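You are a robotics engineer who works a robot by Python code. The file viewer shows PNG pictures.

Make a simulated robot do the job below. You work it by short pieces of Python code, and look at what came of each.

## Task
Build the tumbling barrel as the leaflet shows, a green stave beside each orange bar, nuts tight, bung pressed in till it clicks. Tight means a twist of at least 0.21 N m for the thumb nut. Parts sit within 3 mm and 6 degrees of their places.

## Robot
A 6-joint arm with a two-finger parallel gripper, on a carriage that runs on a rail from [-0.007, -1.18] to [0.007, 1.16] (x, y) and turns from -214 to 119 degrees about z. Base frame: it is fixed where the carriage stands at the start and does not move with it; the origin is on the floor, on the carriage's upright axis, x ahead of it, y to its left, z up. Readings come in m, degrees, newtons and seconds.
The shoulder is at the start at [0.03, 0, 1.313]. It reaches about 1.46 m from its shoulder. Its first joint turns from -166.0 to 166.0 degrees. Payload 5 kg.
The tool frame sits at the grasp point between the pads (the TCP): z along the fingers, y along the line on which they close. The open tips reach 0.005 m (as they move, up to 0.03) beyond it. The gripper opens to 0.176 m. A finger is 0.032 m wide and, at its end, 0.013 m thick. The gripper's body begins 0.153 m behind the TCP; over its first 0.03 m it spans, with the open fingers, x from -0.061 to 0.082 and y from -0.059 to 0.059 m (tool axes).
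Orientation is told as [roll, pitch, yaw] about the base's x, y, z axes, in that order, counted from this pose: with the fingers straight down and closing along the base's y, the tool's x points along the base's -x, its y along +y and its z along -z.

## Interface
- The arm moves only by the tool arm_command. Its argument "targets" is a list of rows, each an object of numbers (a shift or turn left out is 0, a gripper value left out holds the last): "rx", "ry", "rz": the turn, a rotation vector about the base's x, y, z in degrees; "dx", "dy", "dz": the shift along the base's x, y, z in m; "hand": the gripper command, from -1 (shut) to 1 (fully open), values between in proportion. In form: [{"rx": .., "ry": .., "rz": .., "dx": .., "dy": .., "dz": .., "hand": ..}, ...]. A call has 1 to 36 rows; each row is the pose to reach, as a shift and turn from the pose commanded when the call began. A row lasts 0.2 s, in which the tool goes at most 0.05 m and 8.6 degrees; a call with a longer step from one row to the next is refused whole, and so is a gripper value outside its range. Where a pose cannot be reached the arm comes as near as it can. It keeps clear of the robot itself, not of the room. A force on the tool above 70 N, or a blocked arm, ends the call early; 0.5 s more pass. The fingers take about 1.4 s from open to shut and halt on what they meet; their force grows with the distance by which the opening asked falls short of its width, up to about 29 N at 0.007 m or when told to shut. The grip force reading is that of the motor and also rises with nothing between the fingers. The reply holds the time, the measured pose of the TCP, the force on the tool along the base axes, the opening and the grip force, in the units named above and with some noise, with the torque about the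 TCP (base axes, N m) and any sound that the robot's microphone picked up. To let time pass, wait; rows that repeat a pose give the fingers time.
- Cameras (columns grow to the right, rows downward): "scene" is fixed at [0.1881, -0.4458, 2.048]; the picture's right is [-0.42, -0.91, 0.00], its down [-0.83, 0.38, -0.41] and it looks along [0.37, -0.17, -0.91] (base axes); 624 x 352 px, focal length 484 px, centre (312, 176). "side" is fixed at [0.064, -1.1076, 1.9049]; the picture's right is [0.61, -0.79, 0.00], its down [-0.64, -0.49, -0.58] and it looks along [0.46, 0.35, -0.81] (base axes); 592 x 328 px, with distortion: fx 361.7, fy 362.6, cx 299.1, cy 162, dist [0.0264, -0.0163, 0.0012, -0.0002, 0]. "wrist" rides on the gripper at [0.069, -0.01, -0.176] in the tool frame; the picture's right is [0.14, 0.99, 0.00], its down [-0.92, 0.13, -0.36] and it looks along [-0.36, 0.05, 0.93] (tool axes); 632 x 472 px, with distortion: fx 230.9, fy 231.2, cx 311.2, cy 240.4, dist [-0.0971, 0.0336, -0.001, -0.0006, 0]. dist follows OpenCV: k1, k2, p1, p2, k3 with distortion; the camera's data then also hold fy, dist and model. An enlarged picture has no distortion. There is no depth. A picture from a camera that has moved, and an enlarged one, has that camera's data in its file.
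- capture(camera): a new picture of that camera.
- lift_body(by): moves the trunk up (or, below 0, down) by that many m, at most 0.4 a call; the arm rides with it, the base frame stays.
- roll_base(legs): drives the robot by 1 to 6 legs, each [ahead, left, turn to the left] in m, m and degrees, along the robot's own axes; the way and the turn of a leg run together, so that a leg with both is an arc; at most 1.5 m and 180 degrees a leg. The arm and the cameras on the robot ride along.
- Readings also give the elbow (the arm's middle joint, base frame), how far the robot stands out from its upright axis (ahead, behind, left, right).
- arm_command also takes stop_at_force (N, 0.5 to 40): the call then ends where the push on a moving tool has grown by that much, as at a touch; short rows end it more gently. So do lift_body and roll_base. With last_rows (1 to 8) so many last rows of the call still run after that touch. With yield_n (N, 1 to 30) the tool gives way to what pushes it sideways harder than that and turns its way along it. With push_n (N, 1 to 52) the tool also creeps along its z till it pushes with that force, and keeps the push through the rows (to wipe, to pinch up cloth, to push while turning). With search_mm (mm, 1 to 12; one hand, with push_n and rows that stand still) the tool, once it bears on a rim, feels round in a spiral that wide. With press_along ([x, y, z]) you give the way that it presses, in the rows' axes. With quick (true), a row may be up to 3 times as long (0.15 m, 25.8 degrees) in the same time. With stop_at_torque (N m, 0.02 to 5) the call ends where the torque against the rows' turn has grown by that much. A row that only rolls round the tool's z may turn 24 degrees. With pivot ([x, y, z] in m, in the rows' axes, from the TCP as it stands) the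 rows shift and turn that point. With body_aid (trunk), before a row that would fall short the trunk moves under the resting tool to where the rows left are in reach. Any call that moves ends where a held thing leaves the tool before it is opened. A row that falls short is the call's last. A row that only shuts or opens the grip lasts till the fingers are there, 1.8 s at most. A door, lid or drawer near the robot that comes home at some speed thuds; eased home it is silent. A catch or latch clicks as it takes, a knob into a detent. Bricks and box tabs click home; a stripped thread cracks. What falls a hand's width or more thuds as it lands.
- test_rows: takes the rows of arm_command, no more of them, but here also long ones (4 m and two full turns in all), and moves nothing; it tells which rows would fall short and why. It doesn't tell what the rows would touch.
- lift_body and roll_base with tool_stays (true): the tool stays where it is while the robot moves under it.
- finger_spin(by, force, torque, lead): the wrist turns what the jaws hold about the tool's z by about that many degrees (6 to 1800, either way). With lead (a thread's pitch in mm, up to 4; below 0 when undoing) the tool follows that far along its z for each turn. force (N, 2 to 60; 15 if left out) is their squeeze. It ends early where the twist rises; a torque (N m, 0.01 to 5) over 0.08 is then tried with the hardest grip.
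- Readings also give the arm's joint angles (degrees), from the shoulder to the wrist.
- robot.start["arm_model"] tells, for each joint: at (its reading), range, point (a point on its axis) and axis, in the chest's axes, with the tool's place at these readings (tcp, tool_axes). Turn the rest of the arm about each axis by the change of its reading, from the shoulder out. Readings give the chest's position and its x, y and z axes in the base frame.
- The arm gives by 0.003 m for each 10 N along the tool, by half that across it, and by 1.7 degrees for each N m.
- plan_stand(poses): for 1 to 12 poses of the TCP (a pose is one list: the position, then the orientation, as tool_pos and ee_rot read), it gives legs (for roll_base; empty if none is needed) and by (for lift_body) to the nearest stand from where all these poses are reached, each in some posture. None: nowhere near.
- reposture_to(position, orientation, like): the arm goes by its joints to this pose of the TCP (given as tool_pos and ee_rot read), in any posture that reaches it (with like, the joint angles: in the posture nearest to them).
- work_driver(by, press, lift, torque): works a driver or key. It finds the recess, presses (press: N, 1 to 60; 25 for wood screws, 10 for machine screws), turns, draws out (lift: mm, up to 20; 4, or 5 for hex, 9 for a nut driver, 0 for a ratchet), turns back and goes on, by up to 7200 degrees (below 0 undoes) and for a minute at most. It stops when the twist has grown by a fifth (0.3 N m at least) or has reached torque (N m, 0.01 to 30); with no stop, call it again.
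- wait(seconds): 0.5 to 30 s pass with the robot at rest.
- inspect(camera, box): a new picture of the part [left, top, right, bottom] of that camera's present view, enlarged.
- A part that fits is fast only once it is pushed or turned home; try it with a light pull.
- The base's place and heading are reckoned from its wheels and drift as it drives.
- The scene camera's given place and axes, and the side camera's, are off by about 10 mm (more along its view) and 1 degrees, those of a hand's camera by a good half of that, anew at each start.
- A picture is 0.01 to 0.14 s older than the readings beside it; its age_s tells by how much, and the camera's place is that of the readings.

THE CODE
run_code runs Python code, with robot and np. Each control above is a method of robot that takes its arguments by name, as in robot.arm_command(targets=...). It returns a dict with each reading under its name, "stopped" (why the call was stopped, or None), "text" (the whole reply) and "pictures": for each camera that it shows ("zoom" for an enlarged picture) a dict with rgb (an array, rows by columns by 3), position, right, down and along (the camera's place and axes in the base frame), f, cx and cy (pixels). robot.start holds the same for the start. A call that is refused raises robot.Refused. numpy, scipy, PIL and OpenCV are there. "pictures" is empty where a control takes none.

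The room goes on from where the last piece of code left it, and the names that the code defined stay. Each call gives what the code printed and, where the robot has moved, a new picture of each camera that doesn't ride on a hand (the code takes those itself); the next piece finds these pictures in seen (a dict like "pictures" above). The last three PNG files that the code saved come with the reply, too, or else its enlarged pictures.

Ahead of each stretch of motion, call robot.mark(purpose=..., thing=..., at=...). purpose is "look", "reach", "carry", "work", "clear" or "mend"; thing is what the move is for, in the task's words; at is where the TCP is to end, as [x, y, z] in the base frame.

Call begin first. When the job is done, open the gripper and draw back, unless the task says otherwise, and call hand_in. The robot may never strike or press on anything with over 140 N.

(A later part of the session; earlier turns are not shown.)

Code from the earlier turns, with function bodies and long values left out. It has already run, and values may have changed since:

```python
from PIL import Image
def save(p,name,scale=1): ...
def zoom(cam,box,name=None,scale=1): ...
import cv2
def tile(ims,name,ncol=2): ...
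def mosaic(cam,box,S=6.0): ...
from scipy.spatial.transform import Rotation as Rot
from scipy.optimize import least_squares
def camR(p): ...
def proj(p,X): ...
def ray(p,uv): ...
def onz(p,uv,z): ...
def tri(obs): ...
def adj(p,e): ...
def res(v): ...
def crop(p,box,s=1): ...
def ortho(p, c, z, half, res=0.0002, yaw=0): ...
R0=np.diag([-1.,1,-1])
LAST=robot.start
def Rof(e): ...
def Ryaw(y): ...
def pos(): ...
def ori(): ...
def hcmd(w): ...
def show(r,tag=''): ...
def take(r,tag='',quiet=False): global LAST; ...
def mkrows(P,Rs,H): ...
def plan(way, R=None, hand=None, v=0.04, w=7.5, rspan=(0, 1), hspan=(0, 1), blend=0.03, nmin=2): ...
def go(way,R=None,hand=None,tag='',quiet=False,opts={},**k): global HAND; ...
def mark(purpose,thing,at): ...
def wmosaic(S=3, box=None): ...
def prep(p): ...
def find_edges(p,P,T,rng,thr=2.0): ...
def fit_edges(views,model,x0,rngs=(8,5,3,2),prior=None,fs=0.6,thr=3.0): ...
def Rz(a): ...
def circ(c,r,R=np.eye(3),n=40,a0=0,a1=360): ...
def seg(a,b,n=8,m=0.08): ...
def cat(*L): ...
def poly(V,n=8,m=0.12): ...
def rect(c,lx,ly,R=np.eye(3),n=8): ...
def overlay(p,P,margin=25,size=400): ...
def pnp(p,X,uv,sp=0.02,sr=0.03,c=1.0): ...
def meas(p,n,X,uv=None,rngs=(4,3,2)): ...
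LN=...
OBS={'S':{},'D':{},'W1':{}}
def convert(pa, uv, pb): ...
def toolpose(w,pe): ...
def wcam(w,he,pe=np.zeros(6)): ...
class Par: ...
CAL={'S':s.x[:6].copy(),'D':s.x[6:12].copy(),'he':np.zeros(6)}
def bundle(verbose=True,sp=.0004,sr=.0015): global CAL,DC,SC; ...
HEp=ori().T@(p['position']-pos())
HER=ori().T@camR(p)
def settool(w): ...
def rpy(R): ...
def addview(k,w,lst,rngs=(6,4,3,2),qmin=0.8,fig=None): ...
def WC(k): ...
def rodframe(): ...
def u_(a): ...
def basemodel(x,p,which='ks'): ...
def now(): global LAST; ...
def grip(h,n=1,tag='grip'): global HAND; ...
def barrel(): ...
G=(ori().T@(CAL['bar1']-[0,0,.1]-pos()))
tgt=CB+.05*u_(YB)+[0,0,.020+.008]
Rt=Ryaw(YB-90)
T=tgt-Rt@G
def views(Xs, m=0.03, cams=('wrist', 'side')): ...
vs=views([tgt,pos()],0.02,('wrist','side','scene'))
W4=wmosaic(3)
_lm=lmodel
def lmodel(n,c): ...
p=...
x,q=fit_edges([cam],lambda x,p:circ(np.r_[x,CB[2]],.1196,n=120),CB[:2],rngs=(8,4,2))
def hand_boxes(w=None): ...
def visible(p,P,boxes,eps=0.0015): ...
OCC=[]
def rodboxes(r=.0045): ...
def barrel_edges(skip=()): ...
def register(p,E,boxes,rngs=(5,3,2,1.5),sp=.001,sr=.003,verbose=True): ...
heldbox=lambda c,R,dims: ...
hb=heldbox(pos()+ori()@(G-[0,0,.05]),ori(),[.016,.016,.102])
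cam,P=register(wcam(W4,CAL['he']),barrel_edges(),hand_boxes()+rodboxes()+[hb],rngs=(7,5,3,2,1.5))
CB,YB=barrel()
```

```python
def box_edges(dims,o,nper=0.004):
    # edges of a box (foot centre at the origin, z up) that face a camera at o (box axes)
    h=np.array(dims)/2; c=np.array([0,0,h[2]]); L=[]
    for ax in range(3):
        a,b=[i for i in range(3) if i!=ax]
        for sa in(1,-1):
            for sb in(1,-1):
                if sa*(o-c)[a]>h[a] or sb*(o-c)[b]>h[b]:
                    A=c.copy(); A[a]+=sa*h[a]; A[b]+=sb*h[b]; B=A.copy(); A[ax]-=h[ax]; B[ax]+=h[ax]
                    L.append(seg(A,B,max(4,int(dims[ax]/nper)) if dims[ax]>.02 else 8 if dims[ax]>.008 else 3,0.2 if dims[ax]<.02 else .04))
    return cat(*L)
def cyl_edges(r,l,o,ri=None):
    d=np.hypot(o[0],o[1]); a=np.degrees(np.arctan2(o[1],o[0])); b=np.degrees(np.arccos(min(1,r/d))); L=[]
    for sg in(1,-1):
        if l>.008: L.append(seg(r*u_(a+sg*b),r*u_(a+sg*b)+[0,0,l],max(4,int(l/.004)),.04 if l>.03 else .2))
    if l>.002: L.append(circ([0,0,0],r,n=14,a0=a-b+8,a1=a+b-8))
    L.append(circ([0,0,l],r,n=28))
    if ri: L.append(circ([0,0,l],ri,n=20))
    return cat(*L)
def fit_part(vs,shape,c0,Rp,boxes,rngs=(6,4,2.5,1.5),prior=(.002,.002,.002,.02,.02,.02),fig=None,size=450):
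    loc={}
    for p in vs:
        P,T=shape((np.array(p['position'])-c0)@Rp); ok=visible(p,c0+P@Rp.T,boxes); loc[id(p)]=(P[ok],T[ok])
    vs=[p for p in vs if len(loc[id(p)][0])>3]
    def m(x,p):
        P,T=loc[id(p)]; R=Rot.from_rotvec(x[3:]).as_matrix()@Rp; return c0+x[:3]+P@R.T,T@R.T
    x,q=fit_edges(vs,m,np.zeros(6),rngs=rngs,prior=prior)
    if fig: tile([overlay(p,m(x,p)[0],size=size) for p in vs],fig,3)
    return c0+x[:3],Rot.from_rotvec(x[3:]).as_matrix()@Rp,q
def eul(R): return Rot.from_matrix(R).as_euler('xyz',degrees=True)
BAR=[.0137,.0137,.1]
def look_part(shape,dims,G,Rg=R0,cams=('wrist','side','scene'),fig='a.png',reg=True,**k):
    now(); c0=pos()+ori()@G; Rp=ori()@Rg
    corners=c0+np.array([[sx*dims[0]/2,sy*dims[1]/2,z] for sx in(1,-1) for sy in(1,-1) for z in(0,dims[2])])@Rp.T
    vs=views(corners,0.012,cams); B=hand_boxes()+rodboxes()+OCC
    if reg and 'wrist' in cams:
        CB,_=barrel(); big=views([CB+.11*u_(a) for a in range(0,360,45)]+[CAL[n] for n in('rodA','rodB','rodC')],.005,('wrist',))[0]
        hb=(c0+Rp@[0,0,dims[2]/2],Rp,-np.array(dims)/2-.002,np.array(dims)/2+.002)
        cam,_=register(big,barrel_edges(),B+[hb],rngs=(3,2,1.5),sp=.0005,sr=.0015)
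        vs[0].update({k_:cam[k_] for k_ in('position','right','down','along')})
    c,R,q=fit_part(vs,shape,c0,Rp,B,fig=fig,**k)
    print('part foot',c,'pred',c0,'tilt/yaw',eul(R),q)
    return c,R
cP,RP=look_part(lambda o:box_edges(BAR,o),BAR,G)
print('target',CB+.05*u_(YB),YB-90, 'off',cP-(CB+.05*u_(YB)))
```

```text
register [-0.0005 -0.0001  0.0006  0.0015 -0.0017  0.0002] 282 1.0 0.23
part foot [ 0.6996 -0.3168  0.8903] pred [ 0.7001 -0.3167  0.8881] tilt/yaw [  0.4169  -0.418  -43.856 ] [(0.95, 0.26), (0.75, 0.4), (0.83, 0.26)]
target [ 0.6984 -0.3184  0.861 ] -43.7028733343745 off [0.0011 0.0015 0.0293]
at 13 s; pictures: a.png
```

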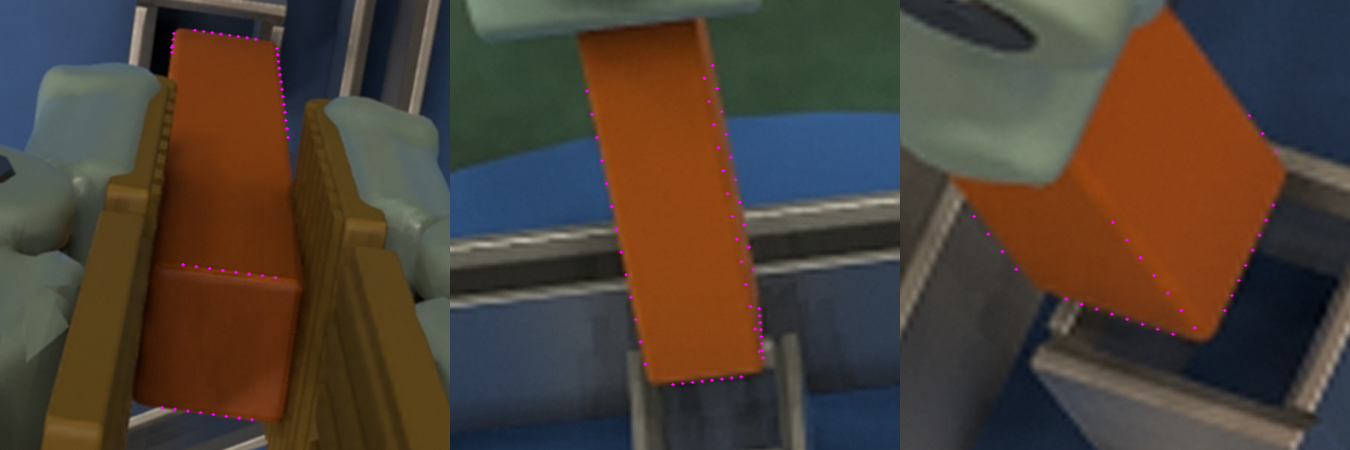

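```python
def lower(dxy,dz1,dz,rv=(0,0,0),step=.004,force=6,tag='lower',tail=2,pivot=None,**k):
    # sideways correction over the first dz1, then straight down to dz (both positive)
    rows=[]
    def row(f,z): return dict(dx=float(dxy[0]*f),dy=float(dxy[1]*f),dz=float(-z),rx=float(rv[0]*f),ry=float(rv[1]*f),rz=float(rv[2]*f))
    rows+=[row(.7,dz1*.4),row(1,dz1*.75),row(1,dz1)]
    n=max(1,int(np.ceil((dz-dz1)/step)))
    rows+=[row(1,z) for z in np.linspace(dz1,dz,n+1)[1:]]
    if pivot is not None: k['pivot']=[float(x) for x in pivot]
    return take(robot.arm_command(targets=rows,stop_at_force=force,**k),tag)
off=(CB+.05*u_(YB))-cP; z0=pos()[2]
mark('carry','orange bar',pos()+off)
r=lower(off[:2],.006,-off[2]+.0005); print(now(),z0-pos()[2])
vs=views([CB+.05*u_(YB),pos()],0.02,('wrist','side','scene')); tile([v['rgb'] for v in vs],'a.png',3)
```

```text
lower t 15.9 pos [0.6963, -0.3204, 0.9599] rot [0.3, -0.3, -43.6] F [0.2, 0.7, 0.6] T [0.02, 0.01, -0.01] open 0.0137 grip 28.2 stopped stopped in row 9: the force on the tool changed by as much as was asked; the commanded pose now lies on the row's line, as far along as the tool got
   > joints allow a turn about the tool's z of: [130.0, -210.0]
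   > stopped in row 9: the force on the tool changed by as much as was asked; the commanded pose now lies on the row's line, as far along as the tool got
(array([ 0.6974, -0.3192,  0.958 ]), array([  0.2841,   0.0953, -43.6837])) 0.027975824259767745
at 16 s; pictures: scene, side, a.png
```

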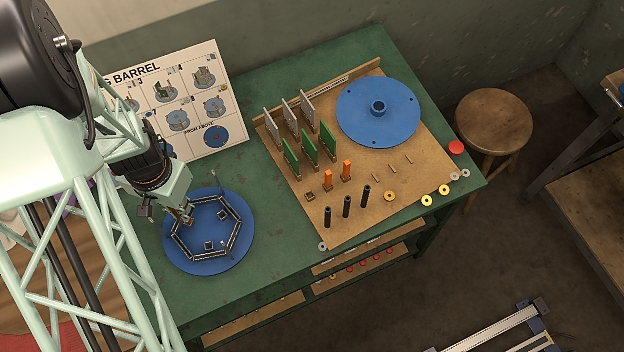

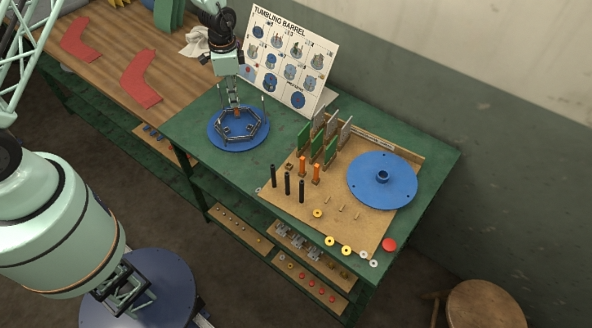

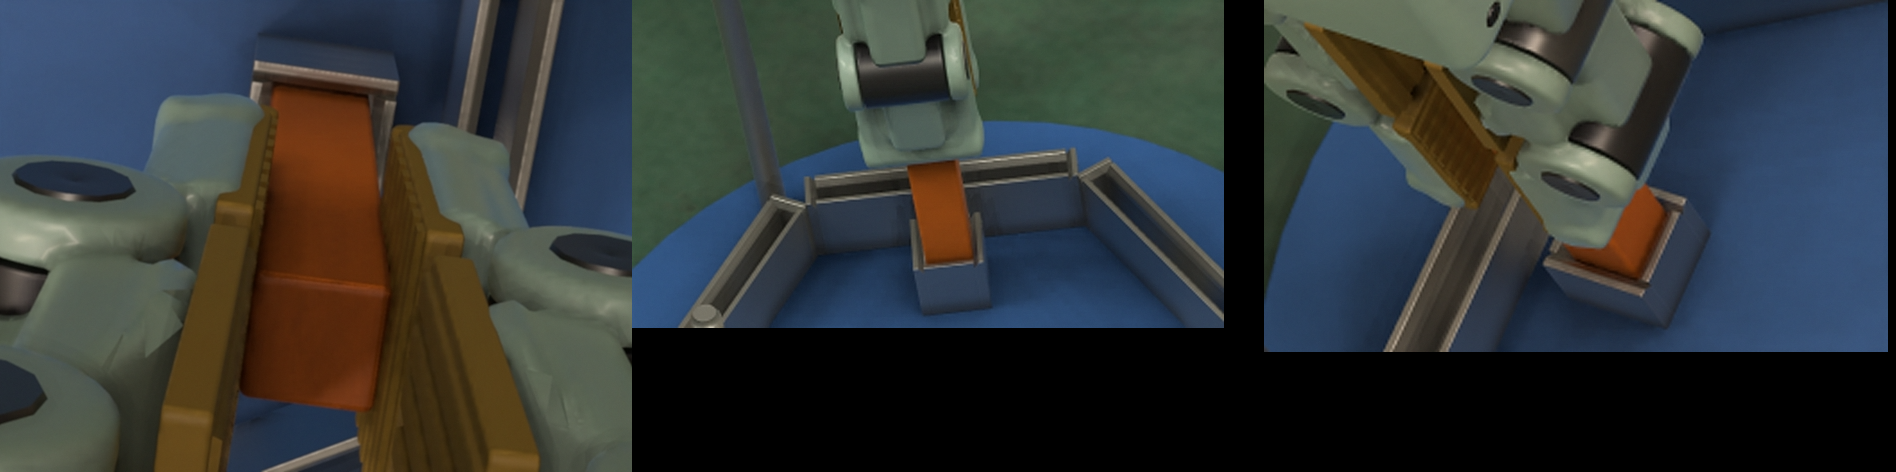

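```python
def release(w,thing,up):
    mark('clear',thing,pos()+[0,0,up]); grip(hcmd(w),tag='open'); now()
def reach(thing,T,R,zs,w=None,v=.045,rspan=(.15,.8),**k):
    mark('reach',thing,T); p=pos()
    go([[p[0],p[1],max(zs,p[2])],[T[0],T[1],zs],T],R,None if w is None else hcmd(w),rspan=rspan,hspan=(.25,.7),v=v,blend=.03,**k); print('  at',now(),'want',T)
def carry(thing,T,R,zs,final=None,v=.04,rspan=(.2,.8),blend=.03,**k):
    mark('carry',thing,T if final is None else final); p=pos()
    go([[p[0],p[1],zs],[T[0],T[1],zs],T],R,rspan=rspan,v=v,blend=blend,**k); print('  at',now(),'want',T)
def part_occ(c,yaw,dims): OCC.append((np.array(c)+[0,0,dims[2]/2],Rz(yaw),-np.array(dims)/2-.0005,np.array(dims)/2+.0005))
release(.036,'orange bar',.09)
part_occ(CB+.05*u_(YB),YB,BAR)
def do_bar(n,ang,psi):
    global G,cP,RP,TG
    T=np.r_[CAL[n][:2],.9575]
    reach('orange bar',T,Ryaw(5.0),1.055)
    grip(-1); now()
    G=ori().T@(CAL[n]-[0,0,.099]-pos()); G[1]=0; print('G',G)
    TG=CB+.05*u_(ang); Rt=Ryaw(psi); T=TG+[0,0,.028]-Rt@G
    carry('orange bar',T,Rt,1.055,T-[0,0,.028])
    cP,RP=look_part(lambda o:box_edges(BAR,o),BAR,G); print('off',cP-TG,psi)
do_bar('bar2',YB+120,YB-60)
```

```text
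open t 16.5 pos [0.6963, -0.3204, 0.9599] rot [0.3, -0.3, -43.6] F [-0.3, -1.4, 0.2] T [-0.03, 0.01, 0.03] open 0.0362 grip 0.1 stopped None
   > mean force: [-0.13, 0.04, -0.29]
   > joints allow a turn about the tool's z of: [130.0, -210.0]
go(16) t 20.3 pos [0.6361, -0.6835, 0.9589] rot [0.0, -0.5, 5.4] F [0.9, 0.4, 0.0] T [0.0, -0.03, -0.01] open 0.0362 grip 0.1 stopped None
   > joints allow a turn about the tool's z of: [210.0, -130.0]
  at (array([ 0.6369, -0.6828,  0.9589]), array([ 0.0039, -0.1416,  5.2546])) want [ 0.635  -0.684   0.9575]
grip t 21.0 pos [0.6362, -0.6836, 0.9589] rot [0.0, -0.5, 5.4] F [-0.6, -0.5, 0.4] T [0.03, 0.03, -0.01] open 0.014 grip 28.7 stopped None
   > mean force: [-0.24, 0.21, 0.11]
   > joints allow a turn about the tool's z of: [210.0, -130.0]
G [0.0023 0.     0.0991]
go(16) t 24.7 pos [0.6164, -0.3431, 0.9868] rot [0.1, 0.0, -13.8] F [-0.2, -0.3, -0.6] T [0.02, -0.06, 0.0] open 0.014 grip 28.6 stopped None
   > joints allow a turn about the tool's z of: [170.0, -180.0]
  at (array([ 0.6158, -0.3428,  0.9852]), array([  0.1598,   0.2659, -13.8408])) want [ 0.6176 -0.3432  0.9881]
register [ 0.0005 -0.0006  0.0009  0.0001 -0.0002  0.0007] 146 1.0 0.22
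part foot [ 0.6116 -0.3429  0.8888] pred [ 0.6132 -0.3419  0.8861] tilt/yaw [ -0.7892  -1.2838 -14.8929] [(0.35, 0.49), (0.23, 0.57), (0.32, 0.41)]
off [-0.0037 -0.0002  0.0278] -13.702873334374502
at 25 s; pictures: scene, side, a.png
```

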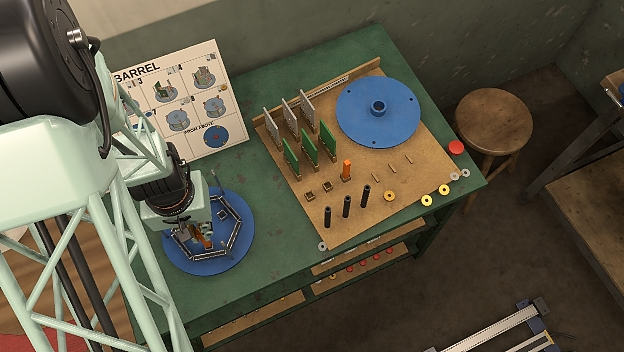

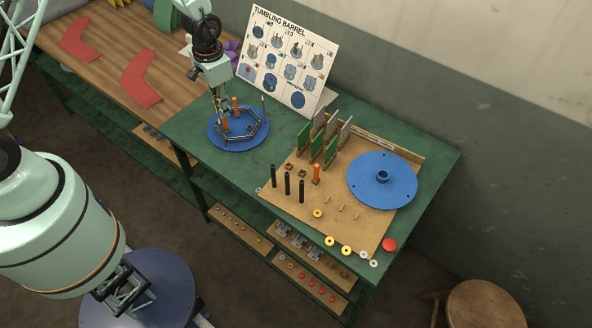

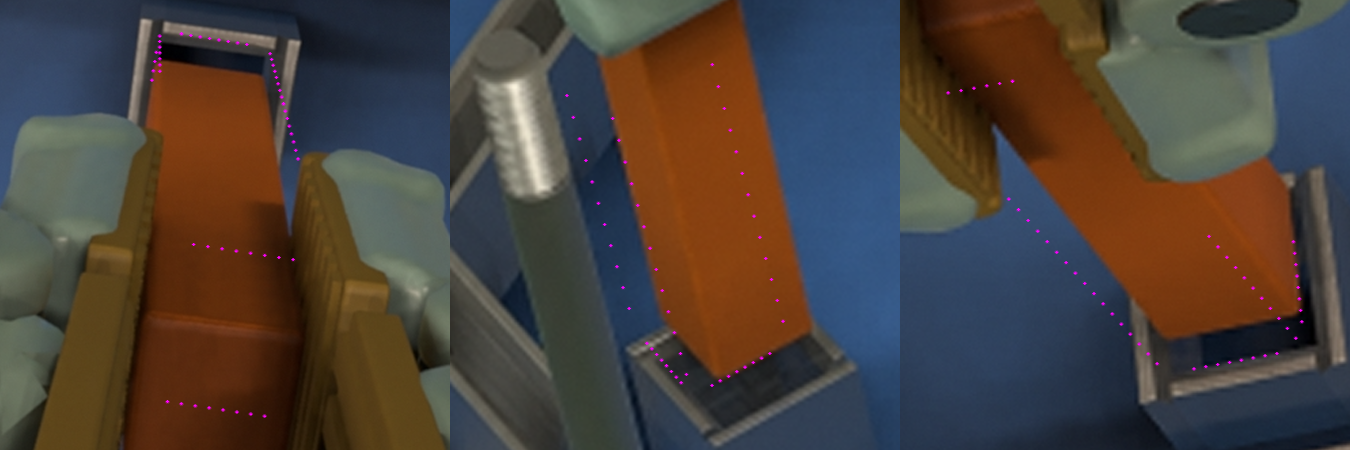

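```python
def coarse(vs,shape,c0,Rp,boxes,grid):
    D=[]
    for p in vs:
        P,T=shape((np.array(p['position'])-c0)@Rp); ok=visible(p,c0+P@Rp.T,boxes); P=c0+P[ok]@Rp.T; T=T[ok]@Rp.T
        if len(P)<4: continue
        g=cv2.GaussianBlur(prep(p),(0,0),max(1,p['f']/np.linalg.norm(p['position']-c0)*.0003))
        uv=proj(p,P); t=proj(p,P+T*1e-4)-uv; t/=np.linalg.norm(t,axis=1)[:,None]; n=np.stack([-t[:,1],t[:,0]],1)
        k=max(1.5,p['f']/np.linalg.norm(p['position']-c0)*.0005); D.append((p,P,n*k,g))
    sc=[]
    for d in grid:
        s_=0
        for p,P,n,g in D:
            uv=proj(p,P+d)-.5; a=(uv+n).astype(np.float32); b=(uv-n).astype(np.float32)
            e=np.linalg.norm(cv2.remap(g,a[None,:,0],a[None,:,1],1,borderMode=1)-cv2.remap(g,b[None,:,0],b[None,:,1],1,borderMode=1),axis=2)
            s_+=np.minimum(e,25).mean()
        sc.append(s_)
    return c0+grid[int(np.argmax(sc))]
def look_part(shape,dims,G,Rg=R0,cams=('wrist','side','scene'),fig='a.png',reg=True,span=(.005,.002,.004),rngs=(5,3,2,1.5),**k):
    global VS
    now(); c0=pos()+ori()@G; Rp=ori()@Rg
    corners=c0+np.array([[sx*dims[0]/2,sy*dims[1]/2,z] for sx in(1,-1) for sy in(1,-1) for z in(0,dims[2])])@Rp.T
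    vs=views(corners,0.014,cams); B=hand_boxes()+rodboxes()+OCC
    if reg and 'wrist' in cams:
        CB,_=barrel(); big=views([CB+.11*u_(a) for a in range(0,360,45)]+[CAL[n] for n in('rodA','rodB','rodC')],.005,('wrist',))[0]
        hb=(c0+Rp@[0,0,dims[2]/2],Rp,-np.array(dims)/2-.003,np.array(dims)/2+.003)
        cam,_=register(big,barrel_edges(),B+[hb],rngs=(3,2,1.5),sp=.0005,sr=.0015)
        vs[0].update({k_:cam[k_] for k_ in('position','right','down','along')})
    ax=[np.arange(-s_,s_+1e-6,.0007) for s_ in span]
    grid=np.array([[a,b,c] for a in ax[0] for b in ax[1] for c in ax[2]])@Rp.T
    c1=coarse(vs,shape,c0,Rp,B,grid)
    c,R,q=fit_part(vs,shape,c1,Rp,B,fig=fig,rngs=rngs,**k); VS=vs
    print('part foot',c,'pred',c0,'tilt/yaw',eul(R),q,'in tool',ori().T@(c-pos()))
    return c,R
cP,RP=look_part(lambda o:box_edges(BAR,o),BAR,G); print('off',cP-TG)
```

```text
register [ 0.0005 -0.0006  0.0009  0.0001 -0.0002  0.0006] 145 1.0 0.21
part foot [ 0.615  -0.3438  0.8887] pred [ 0.6132 -0.3419  0.8861] tilt/yaw [ -0.2754   0.1558 -14.5516] [(0.7, 0.45), (0.82, 0.47), (0.7, 0.55)] in tool [ 0.0001 -0.0015  0.0965]
off [-0.0004 -0.0012  0.0277]
at 25 s; pictures: a.png
```

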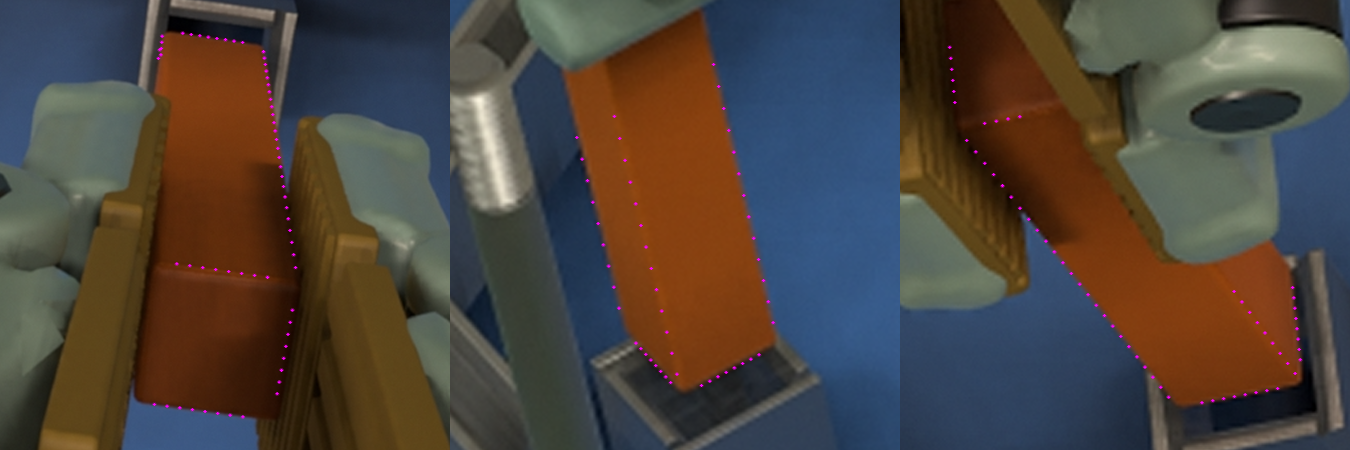

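```python
def seat(thing,off,dz1=.006,extra=.0005,**k):
    z0=pos()[2]; mark('carry',thing,pos()+off)
    r=lower(off[:2],dz1,-off[2]+extra,**k); now(); went=z0-pos()[2]; print('  went down',round(went,4),'of',round(-off[2],4),pos())
    return -off[2]-went
short=seat('orange bar',TG-cP)
if short<.003:
    release(.036,'orange bar',.09); part_occ(TG,YB+120,BAR)
    do_bar('bar3',YB-120,YB-30)
```

```text
lower t 27.3 pos [0.6165, -0.3423, 0.9611] rot [0.0, 0.1, -13.8] F [0.1, -0.2, 0.5] T [-0.02, 0.03, -0.03] open 0.014 grip 28.9 stopped stopped in row 9: the force on the tool changed by as much as was asked; the commanded pose now lies on the row's line, as far along as the tool got
   > joints allow a turn about the tool's z of: [170.0, -180.0]
   > stopped in row 9: the force on the tool changed by as much as was asked; the commanded pose now lies on the row's line, as far along as the tool got
  went down 0.025 of 0.0277 [ 0.6162 -0.3425  0.9601]
open t 28.1 pos [0.6165, -0.3423, 0.961] rot [0.0, 0.1, -13.8] F [0.6, 0.2, -0.2] T [0.01, 0.01, -0.03] open 0.0357 grip 0.0 stopped None
   > mean force: [-0.27, -0.19, 0.07]
   > joints allow a turn about the tool's z of: [170.0, -180.0]
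go(16) t 31.8 pos [0.6384, -0.7394, 0.9584] rot [0.0, -0.4, 5.3] F [0.8, 0.5, 0.0] T [-0.01, -0.01, 0.02] open 0.0357 grip 0.1 stopped None
   > joints allow a turn about the tool's z of: [210.0, -130.0]
  at (array([ 0.6391, -0.7382,  0.9581]), array([-0.0239, -0.1847,  5.1279])) want [ 0.6396 -0.7389  0.9575]
grip t 32.5 pos [0.6383, -0.7394, 0.9585] rot [0.0, -0.4, 5.3] F [0.3, 1.4, -0.2] T [-0.01, 0.03, -0.01] open 0.0143 grip 28.5 stopped None
   > mean force: [-0.29, 0.14, 0.22]
   > joints allow a turn about the tool's z of: [210.0, -130.0]
G [-0.0001  0.      0.0982]
go(15) t 35.9 pos [0.6781, -0.403, 0.9863] rot [0.2, -0.5, 16.3] F [0.6, 0.1, -0.9] T [0.02, -0.04, 0.0] open 0.0143 grip 28.5 stopped None
   > joints allow a turn about the tool's z of: [200.0, -140.0]
  at (array([ 0.6792, -0.4033,  0.9876]), array([ 0.1345, -0.0471, 16.2191])) want [ 0.6778 -0.4025  0.9872]
register [-0.     -0.0006 -0.0013  0.0009  0.0014  0.0012] 248 1.0 0.21
part foot [ 0.6794 -0.403   0.8869] pred [ 0.6794 -0.403   0.8895] tilt/yaw [ 0.302  -0.022  16.2636] [(0.67, 0.33), (0.86, 0.55), (0.73, 0.59)] in tool [-0.0001 -0.0001  0.1008]
off [ 0.0015 -0.0005  0.0258] 16.2971266656255
at 36 s; pictures: scene, side, a.png
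```

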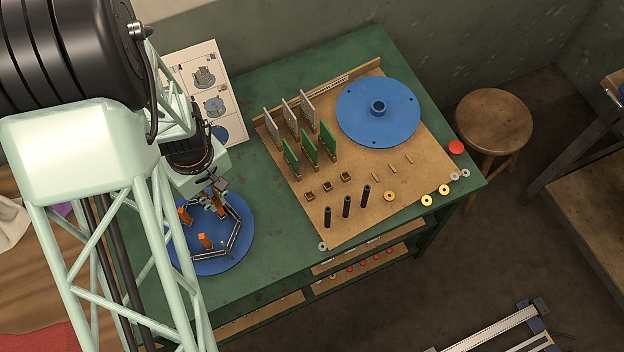

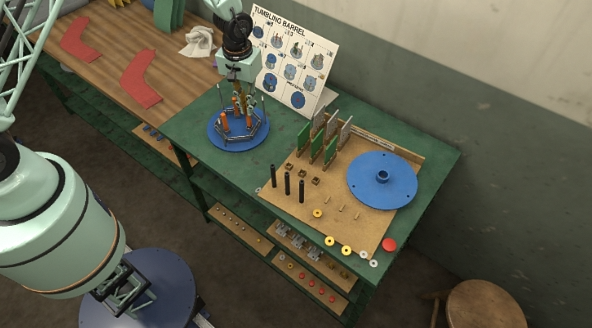

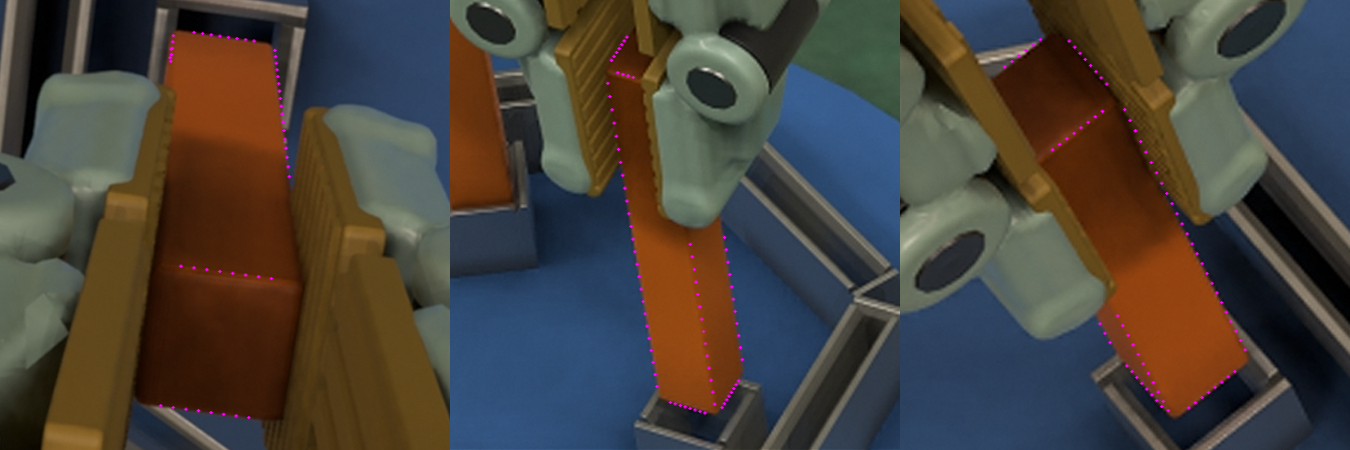

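```python
short=seat('orange bar',TG-cP,dz1=.004,extra=.0015)
def check_placed(shape,dims,c,yaw,cams=('wrist','side','scene'),fig=None,skip=None):
    Rp=Rz(yaw); corners=c+np.array([[sx*dims[0]/2,sy*dims[1]/2,z] for sx in(1,-1) for sy in(1,-1) for z in(0,dims[2])])@Rp.T
    vs=views(corners,.01,cams); B=hand_boxes()+rodboxes()+[o for o in OCC if np.linalg.norm(o[0][:2]-c[:2])>.003]
    B.append((np.r_[c[:2],c[2]+.011],Rp,-np.array([dims[0]/2+.003,dims[1]/2+.003,.012]),np.array([dims[0]/2+.003,dims[1]/2+.003,.012])))
    cc_,R,q=fit_part(vs,shape,c,Rp,B,fig=fig,rngs=(6,4,2,1.5),prior=(.003,.003,.003,.03,.03,.03))
    print('placed: foot off',cc_-c,'top z',round((cc_+R[:,2]*dims[2])[2],4),'angles',eul(R)-[0,0,(yaw+180)%360-180],q)
for a in(0,120,-120): check_placed(lambda o:box_edges(BAR,o),BAR,CB+.05*u_(YB+a),YB+a,cams=('side','scene') if a else ('side','wrist'),fig='a.png' if a==120 else None)
zoom('side',[205,85,275,150],'b.png',2)
```

```text
lower t 38.5 pos [0.6771, -0.4023, 0.9617] rot [0.2, -0.5, 16.3] F [0.5, -0.3, 0.1] T [0.05, 0.02, -0.02] open 0.0143 grip 27.9 stopped stopped in row 9: the force on the tool changed by as much as was asked; the commanded pose now lies on the row's line, as far along as the tool got
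   > joints allow a turn about the tool's z of: [200.0, -140.0]
   > stopped in row 9: the force on the tool changed by as much as was asked; the commanded pose now lies on the row's line, as far along as the tool got
  went down 0.0272 of 0.0258 [ 0.6774 -0.4029  0.9605]
placed: foot off [-0.0001 -0.0003  0.    ] top z 0.961 angles [-0.049  -0.0384  0.1202] [(0.89, 0.27)]
placed: foot off [ 0.0003  0.     -0.0003] top z 0.9607 angles [-0.0266  0.1989  1.3598] [(0.7, 0.35), (0.91, 0.43)]
placed: foot off [0.0001 0.0004 0.0005] top z 0.9615 angles [ 0.4239  0.3253 -0.3891] [(0.64, 0.62), (0.81, 0.27)]
at 38 s; pictures: scene, side, a.png, b.png
```

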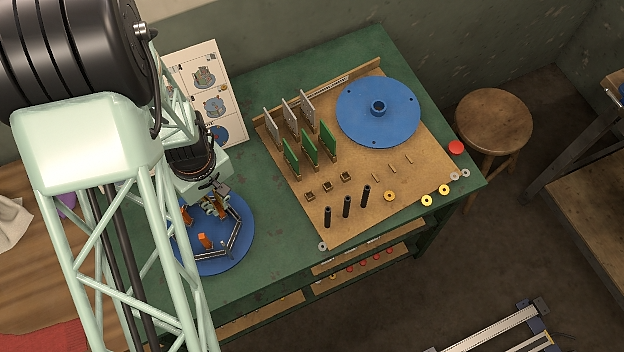

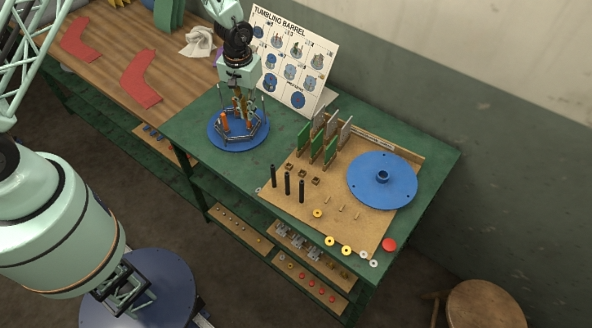

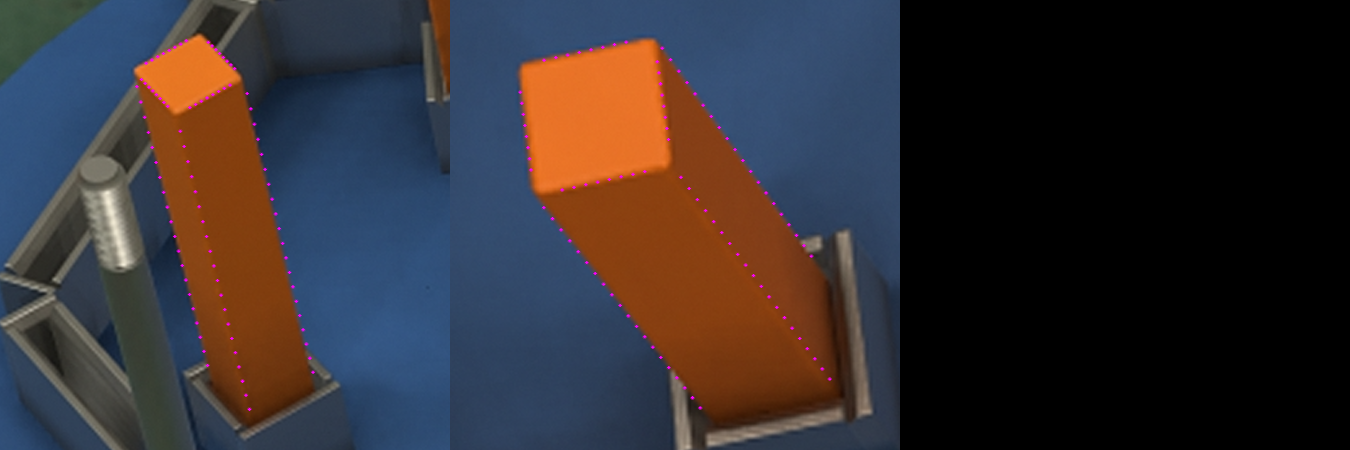

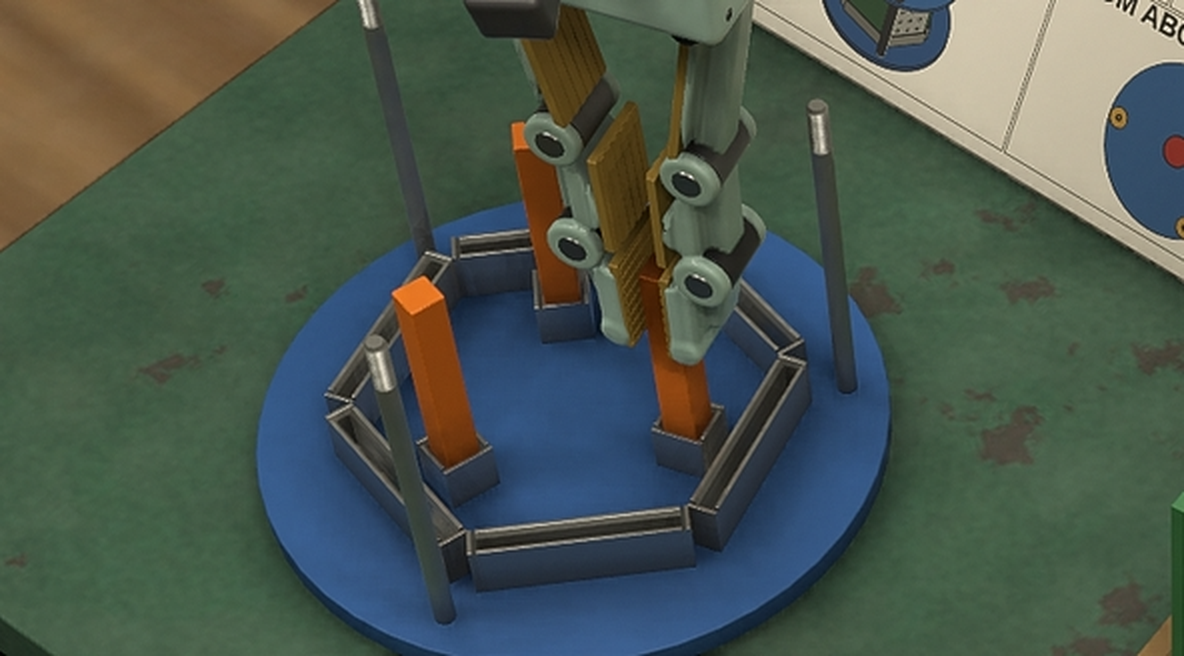

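```python
def spans(p,T,zs,a=.02,b=0.0):
    L1=abs(zs-p[2]); L2=np.linalg.norm((T-p)[:2]); L3=abs(zs-T[2]); L=L1+L2+L3
    return (max(0,(L1-a)/L),min(1,(L1+L2+b)/L))
STV=[.074,.005,.1195]
def do_stave(n,ang,psi,thing,zs=1.06):
    global G,cP,RP,TG,PSI
    T=CAL[n]+[0,0,.0135]
    reach(thing,T,Ryaw(4.75),zs,w=.03,rspan=spans(pos(),T,zs,.0,-.01))
    grip(-1); now()
    G=ori().T@(CAL[n]-[0,0,STV[2]]-pos()); G[1]=0; G[0]*=.5; print('G',G)
    TG=CB+.075*u_(ang); PSI=psi; Rt=Ryaw(psi); T=TG+[0,0,.031]-Rt@G
    carry(thing,T,Rt,1.165,T-[0,0,.031],rspan=spans(pos(),T,1.165,.02,-.01),v=.045)
    cP,RP=look_part(lambda o:box_edges(STV,o),STV,G,size=600); print('off',cP-TG,'yaw off',eul(RP)[2]-psi)
release(.034,'orange bar',.09); part_occ(TG,YB-120,BAR)
do_stave('g1',YB,YB-90,'green stave')
```

```text
open t 39.0 pos [0.6771, -0.4023, 0.9617] rot [0.2, -0.5, 16.3] F [-0.4, 0.5, 0.4] T [-0.01, -0.03, 0.02] open 0.0341 grip 0.1 stopped None
   > mean force: [-0.25, 0.05, 0.11]
   > joints allow a turn about the tool's z of: [200.0, -140.0]
go(12) t 42.0 pos [0.7246, -0.6237, 0.9921] rot [-0.2, -0.1, 5.0] F [0.2, -0.3, 0.3] T [-0.02, -0.01, 0.0] open 0.0295 grip 0.1 stopped None
   > joints allow a turn about the tool's z of: [200.0, -140.0]
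  at (array([ 0.7247, -0.623 ,  0.9901]), array([-0.2415,  0.0962,  4.8997])) want [ 0.7252 -0.6216  0.992 ]
grip t 42.8 pos [0.7246, -0.6236, 0.9922] rot [-0.2, -0.2, 4.9] F [0.7, -0.2, -0.5] T [0.02, -0.06, 0.02] open 0.0047 grip 26.8 stopped None
   > mean force: [-0.13, -0.02, 0.71]
   > joints allow a turn about the tool's z of: [200.0, -140.0]
G [-0.0004  0.      0.1312]
go(17) t 44.6 pos [0.7222, -0.6062, 1.1559] rot [0.0, -0.8, 0.5] F [-0.4, -0.5, -0.4] T [0.01, -0.05, 0.01] open 0.0 grip 22.1 stopped stopped in row 7: the held thing left the tool; the commanded pose is now the measured one
   > joints allow a turn about the tool's z of: [190.0, -140.0]
   > stopped in row 7: the held thing left the tool; the commanded pose is now the measured one
  at (array([ 0.7231, -0.6047,  1.156 ]), array([-0.1381, -0.5741,  0.2533])) want [ 0.7154 -0.3     1.0232]
register [-0.0001  0.0005 -0.0005 -0.001  -0.0015  0.0002] 229 0.81 0.49
part foot [ 0.7227 -0.6037  1.0307] pred [ 0.7248 -0.605   1.0248] tilt/yaw [-0.2322 -0.2299  0.6026] [(0.06, 0.42), (0.13, 0.49), (0.14, 0.71)] in tool [0.0017 0.0014 0.1252]
off [ 0.0069 -0.3034  0.1697] yaw off 44.30549810477001
at 45 s; pictures: scene, side, a.png
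```

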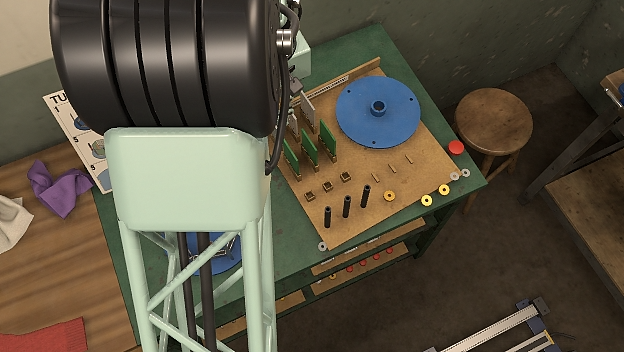

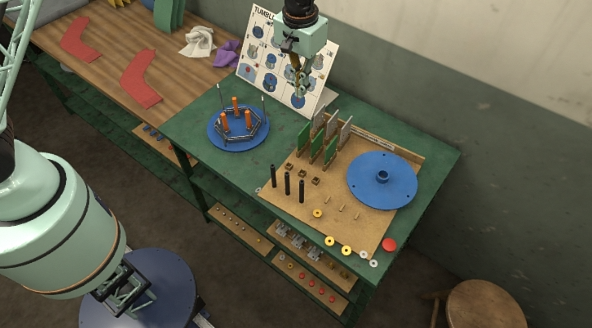

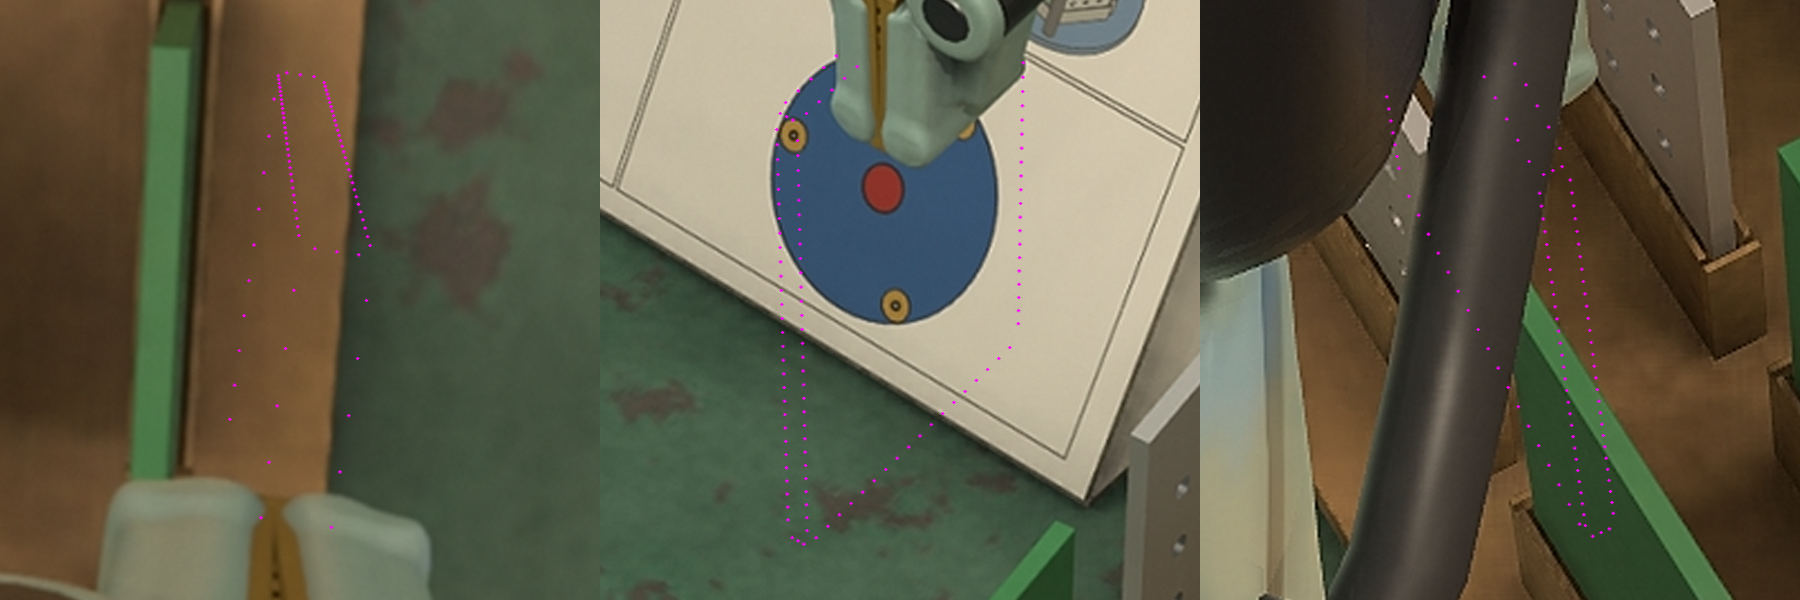

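```python
print(LAST['text'])
vs=views([CAL['g1']+[.04,0,0],CAL['g1']-[.04,0,.12],CAL['g3']],.015)
for n in('g1','g2'):
    x,q=fit_edges(vs[:2],lambda x,p:rect(x[:3],.074,.005,Rz(x[3]),10),np.r_[CAL[n],4.75],rngs=(8,5,3,2)); print(n,x,CAL[n],q)
v2=views([pos()+[0,0,-.03],pos()+[0,0,.03]],.025,('wrist','side'))
ims=[]
for p in v2:
    P=np.array([[sx*.0157,0,z] for sx in(1,-1) for z in(.03,.02,.01,0,-.01)])@ori().T+pos()
    ims.append(overlay(p,P,margin=60,size=600))
tile(ims,'b.png',2)
tile([v['rgb'] for v in vs[:2]],'a.png',2)
```

```text
t: 44.6
tool_pos: [0.7222, -0.6062, 1.1559]
ee_rot: [0.0, -0.8, 0.5]
force: [-0.4, -0.5, -0.4]
wrist_torque: [0.01, -0.05, 0.01]
opening: 0.0
finger_force: 22.1
joint angles: [25.5, 36.1, 0.0, 102.3, 0.5, 40.8, -26.5]
elbow: [0.4076, -0.4555, 1.8104]
joints allow a turn about the tool's z of: [190.0, -140.0]
trunk travel left (down, up): [-0.28, 0.07]
robot x, y, heading: [-0.003, -0.275, -0.1]
stands out: [0.792, 0.247, 1.665, 1.136]
chest position: [-0.0018, -0.2741, 1.3128]
chest axes: [[1.0, -0.0034, 0.0], [0.0034, 1.0, -0.0004], [0.0, 0.0004, 1.0]]
stopped in row 7: the held thing left the tool; the commanded pose is now the measured one
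g1 [ 0.7251 -0.6216  0.9788  4.8144] [ 0.7252 -0.6216  0.9785] [(0.23, 0.16), (1.0, 0.07)]
g2 [ 0.729  -0.6768  0.9796  4.6243] [ 0.7297 -0.6763  0.9785] [(0.25, 0.09), (1.0, 0.05)]
at 45 s; pictures: b.png, a.png
```

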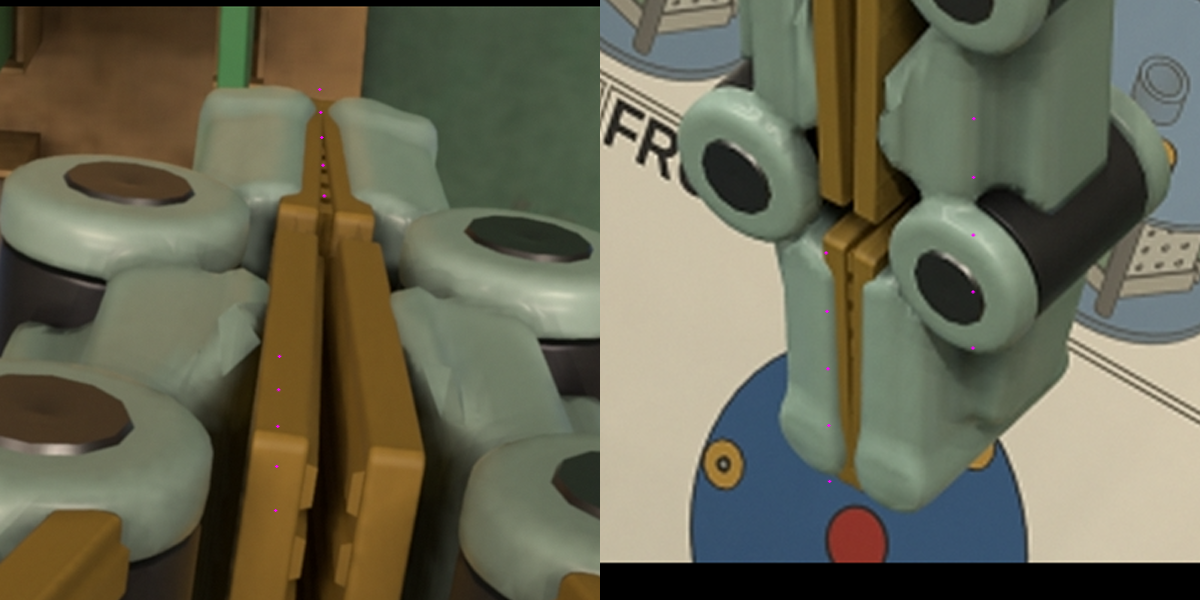

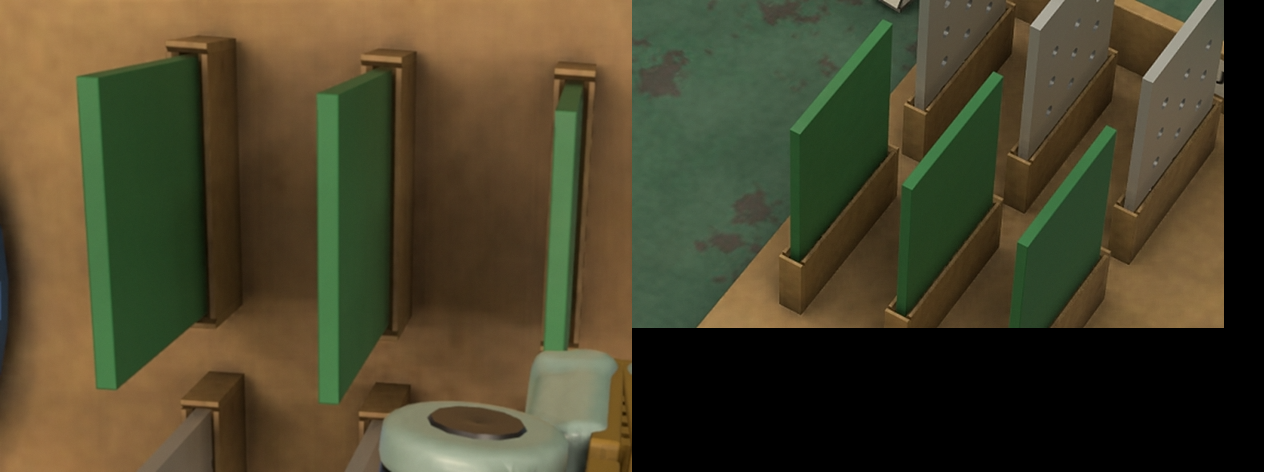

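```python
T=CAL['g1']+[0,0,.04]
mark('mend','green stave',CAL['g1']+[0,0,.009])
go([[T[0],T[1],1.09],T],Ryaw(4.8),hcmd(.03),v=.035,hspan=(0,.5),rspan=(0,.6)); print(now(),T)
def tray_edges(lst):
    return cat(*[ (rect(CAL[n],.074,.005,Rz(4.78),12) if n[0] in 'gy' else lmodel(n,CAL[n])) for n in lst])
LEFT=['g1','g2','g3','y1','y2','y3','sl1','sl2','sl3','lh1','lh2','lh3','neck','w2']
def truepose(E,boxes=(),Xs=None,fig=None):
    # tool pose from the wrist picture, registered on known edges
    now(); P=E[0]; d=np.linalg.norm(P[:,:2]-pos()[:2],axis=1)
    big=views(P[d<.25] if Xs is None else Xs,.005,('wrist',))[0]
    cam,Pv=register(big,E,hand_boxes()+list(boxes),rngs=(5,3,2,1.5),sp=.001,sr=.002)
    tR=camR(cam)@(Rot.from_rotvec(CAL['he'][3:]).as_matrix()@HER).T; tp=cam['position']-tR@(HEp+CAL['he'][:3])
    if fig: Image.fromarray(overlay(cam,Pv[np.linalg.norm(Pv[:,:2]-pos()[:2],axis=1)<.25],size=900)).save(fig)
    print('true',tp,rpy(tR),'cam',pos(),rpy(ori()))
    return tp,tR
tp,tR=truepose(tray_edges(LEFT),fig='a.png')
v2=views([pos()+[0,0,-.03],CAL['g1']],.025,('wrist','side'))
tile([overlay(p,np.array([[sx*.0157,sy*.015,z] for sx in(1,-1) for sy in(1,-1) for z in(.028,-.0105)])@tR.T+tp,margin=60,size=600) for p in v2],'b.png',2)
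```

```text
go(7) t 46.5 pos [0.7251, -0.6211, 1.0193] rot [-0.2, -0.4, 5.2] F [0.2, -0.8, -0.7] T [-0.05, -0.02, -0.01] open 0.0298 grip 0.1 stopped None
   > joints allow a turn about the tool's z of: [200.0, -140.0]
(array([ 0.7267, -0.6219,  1.0189]), array([-0.1962,  0.1241,  5.0062])) [ 0.7252 -0.6216  1.0185]
register [-0.0009  0.0004  0.0002  0.0015  0.0004  0.0023] 224 0.96 0.3
true [ 0.7256 -0.6211  1.0191] [-0.1088  0.1421  5.1391] cam [ 0.7267 -0.6219  1.0189] [-0.1962  0.1241  5.0062]
at 46 s; pictures: scene, side, a.png, b.png
```

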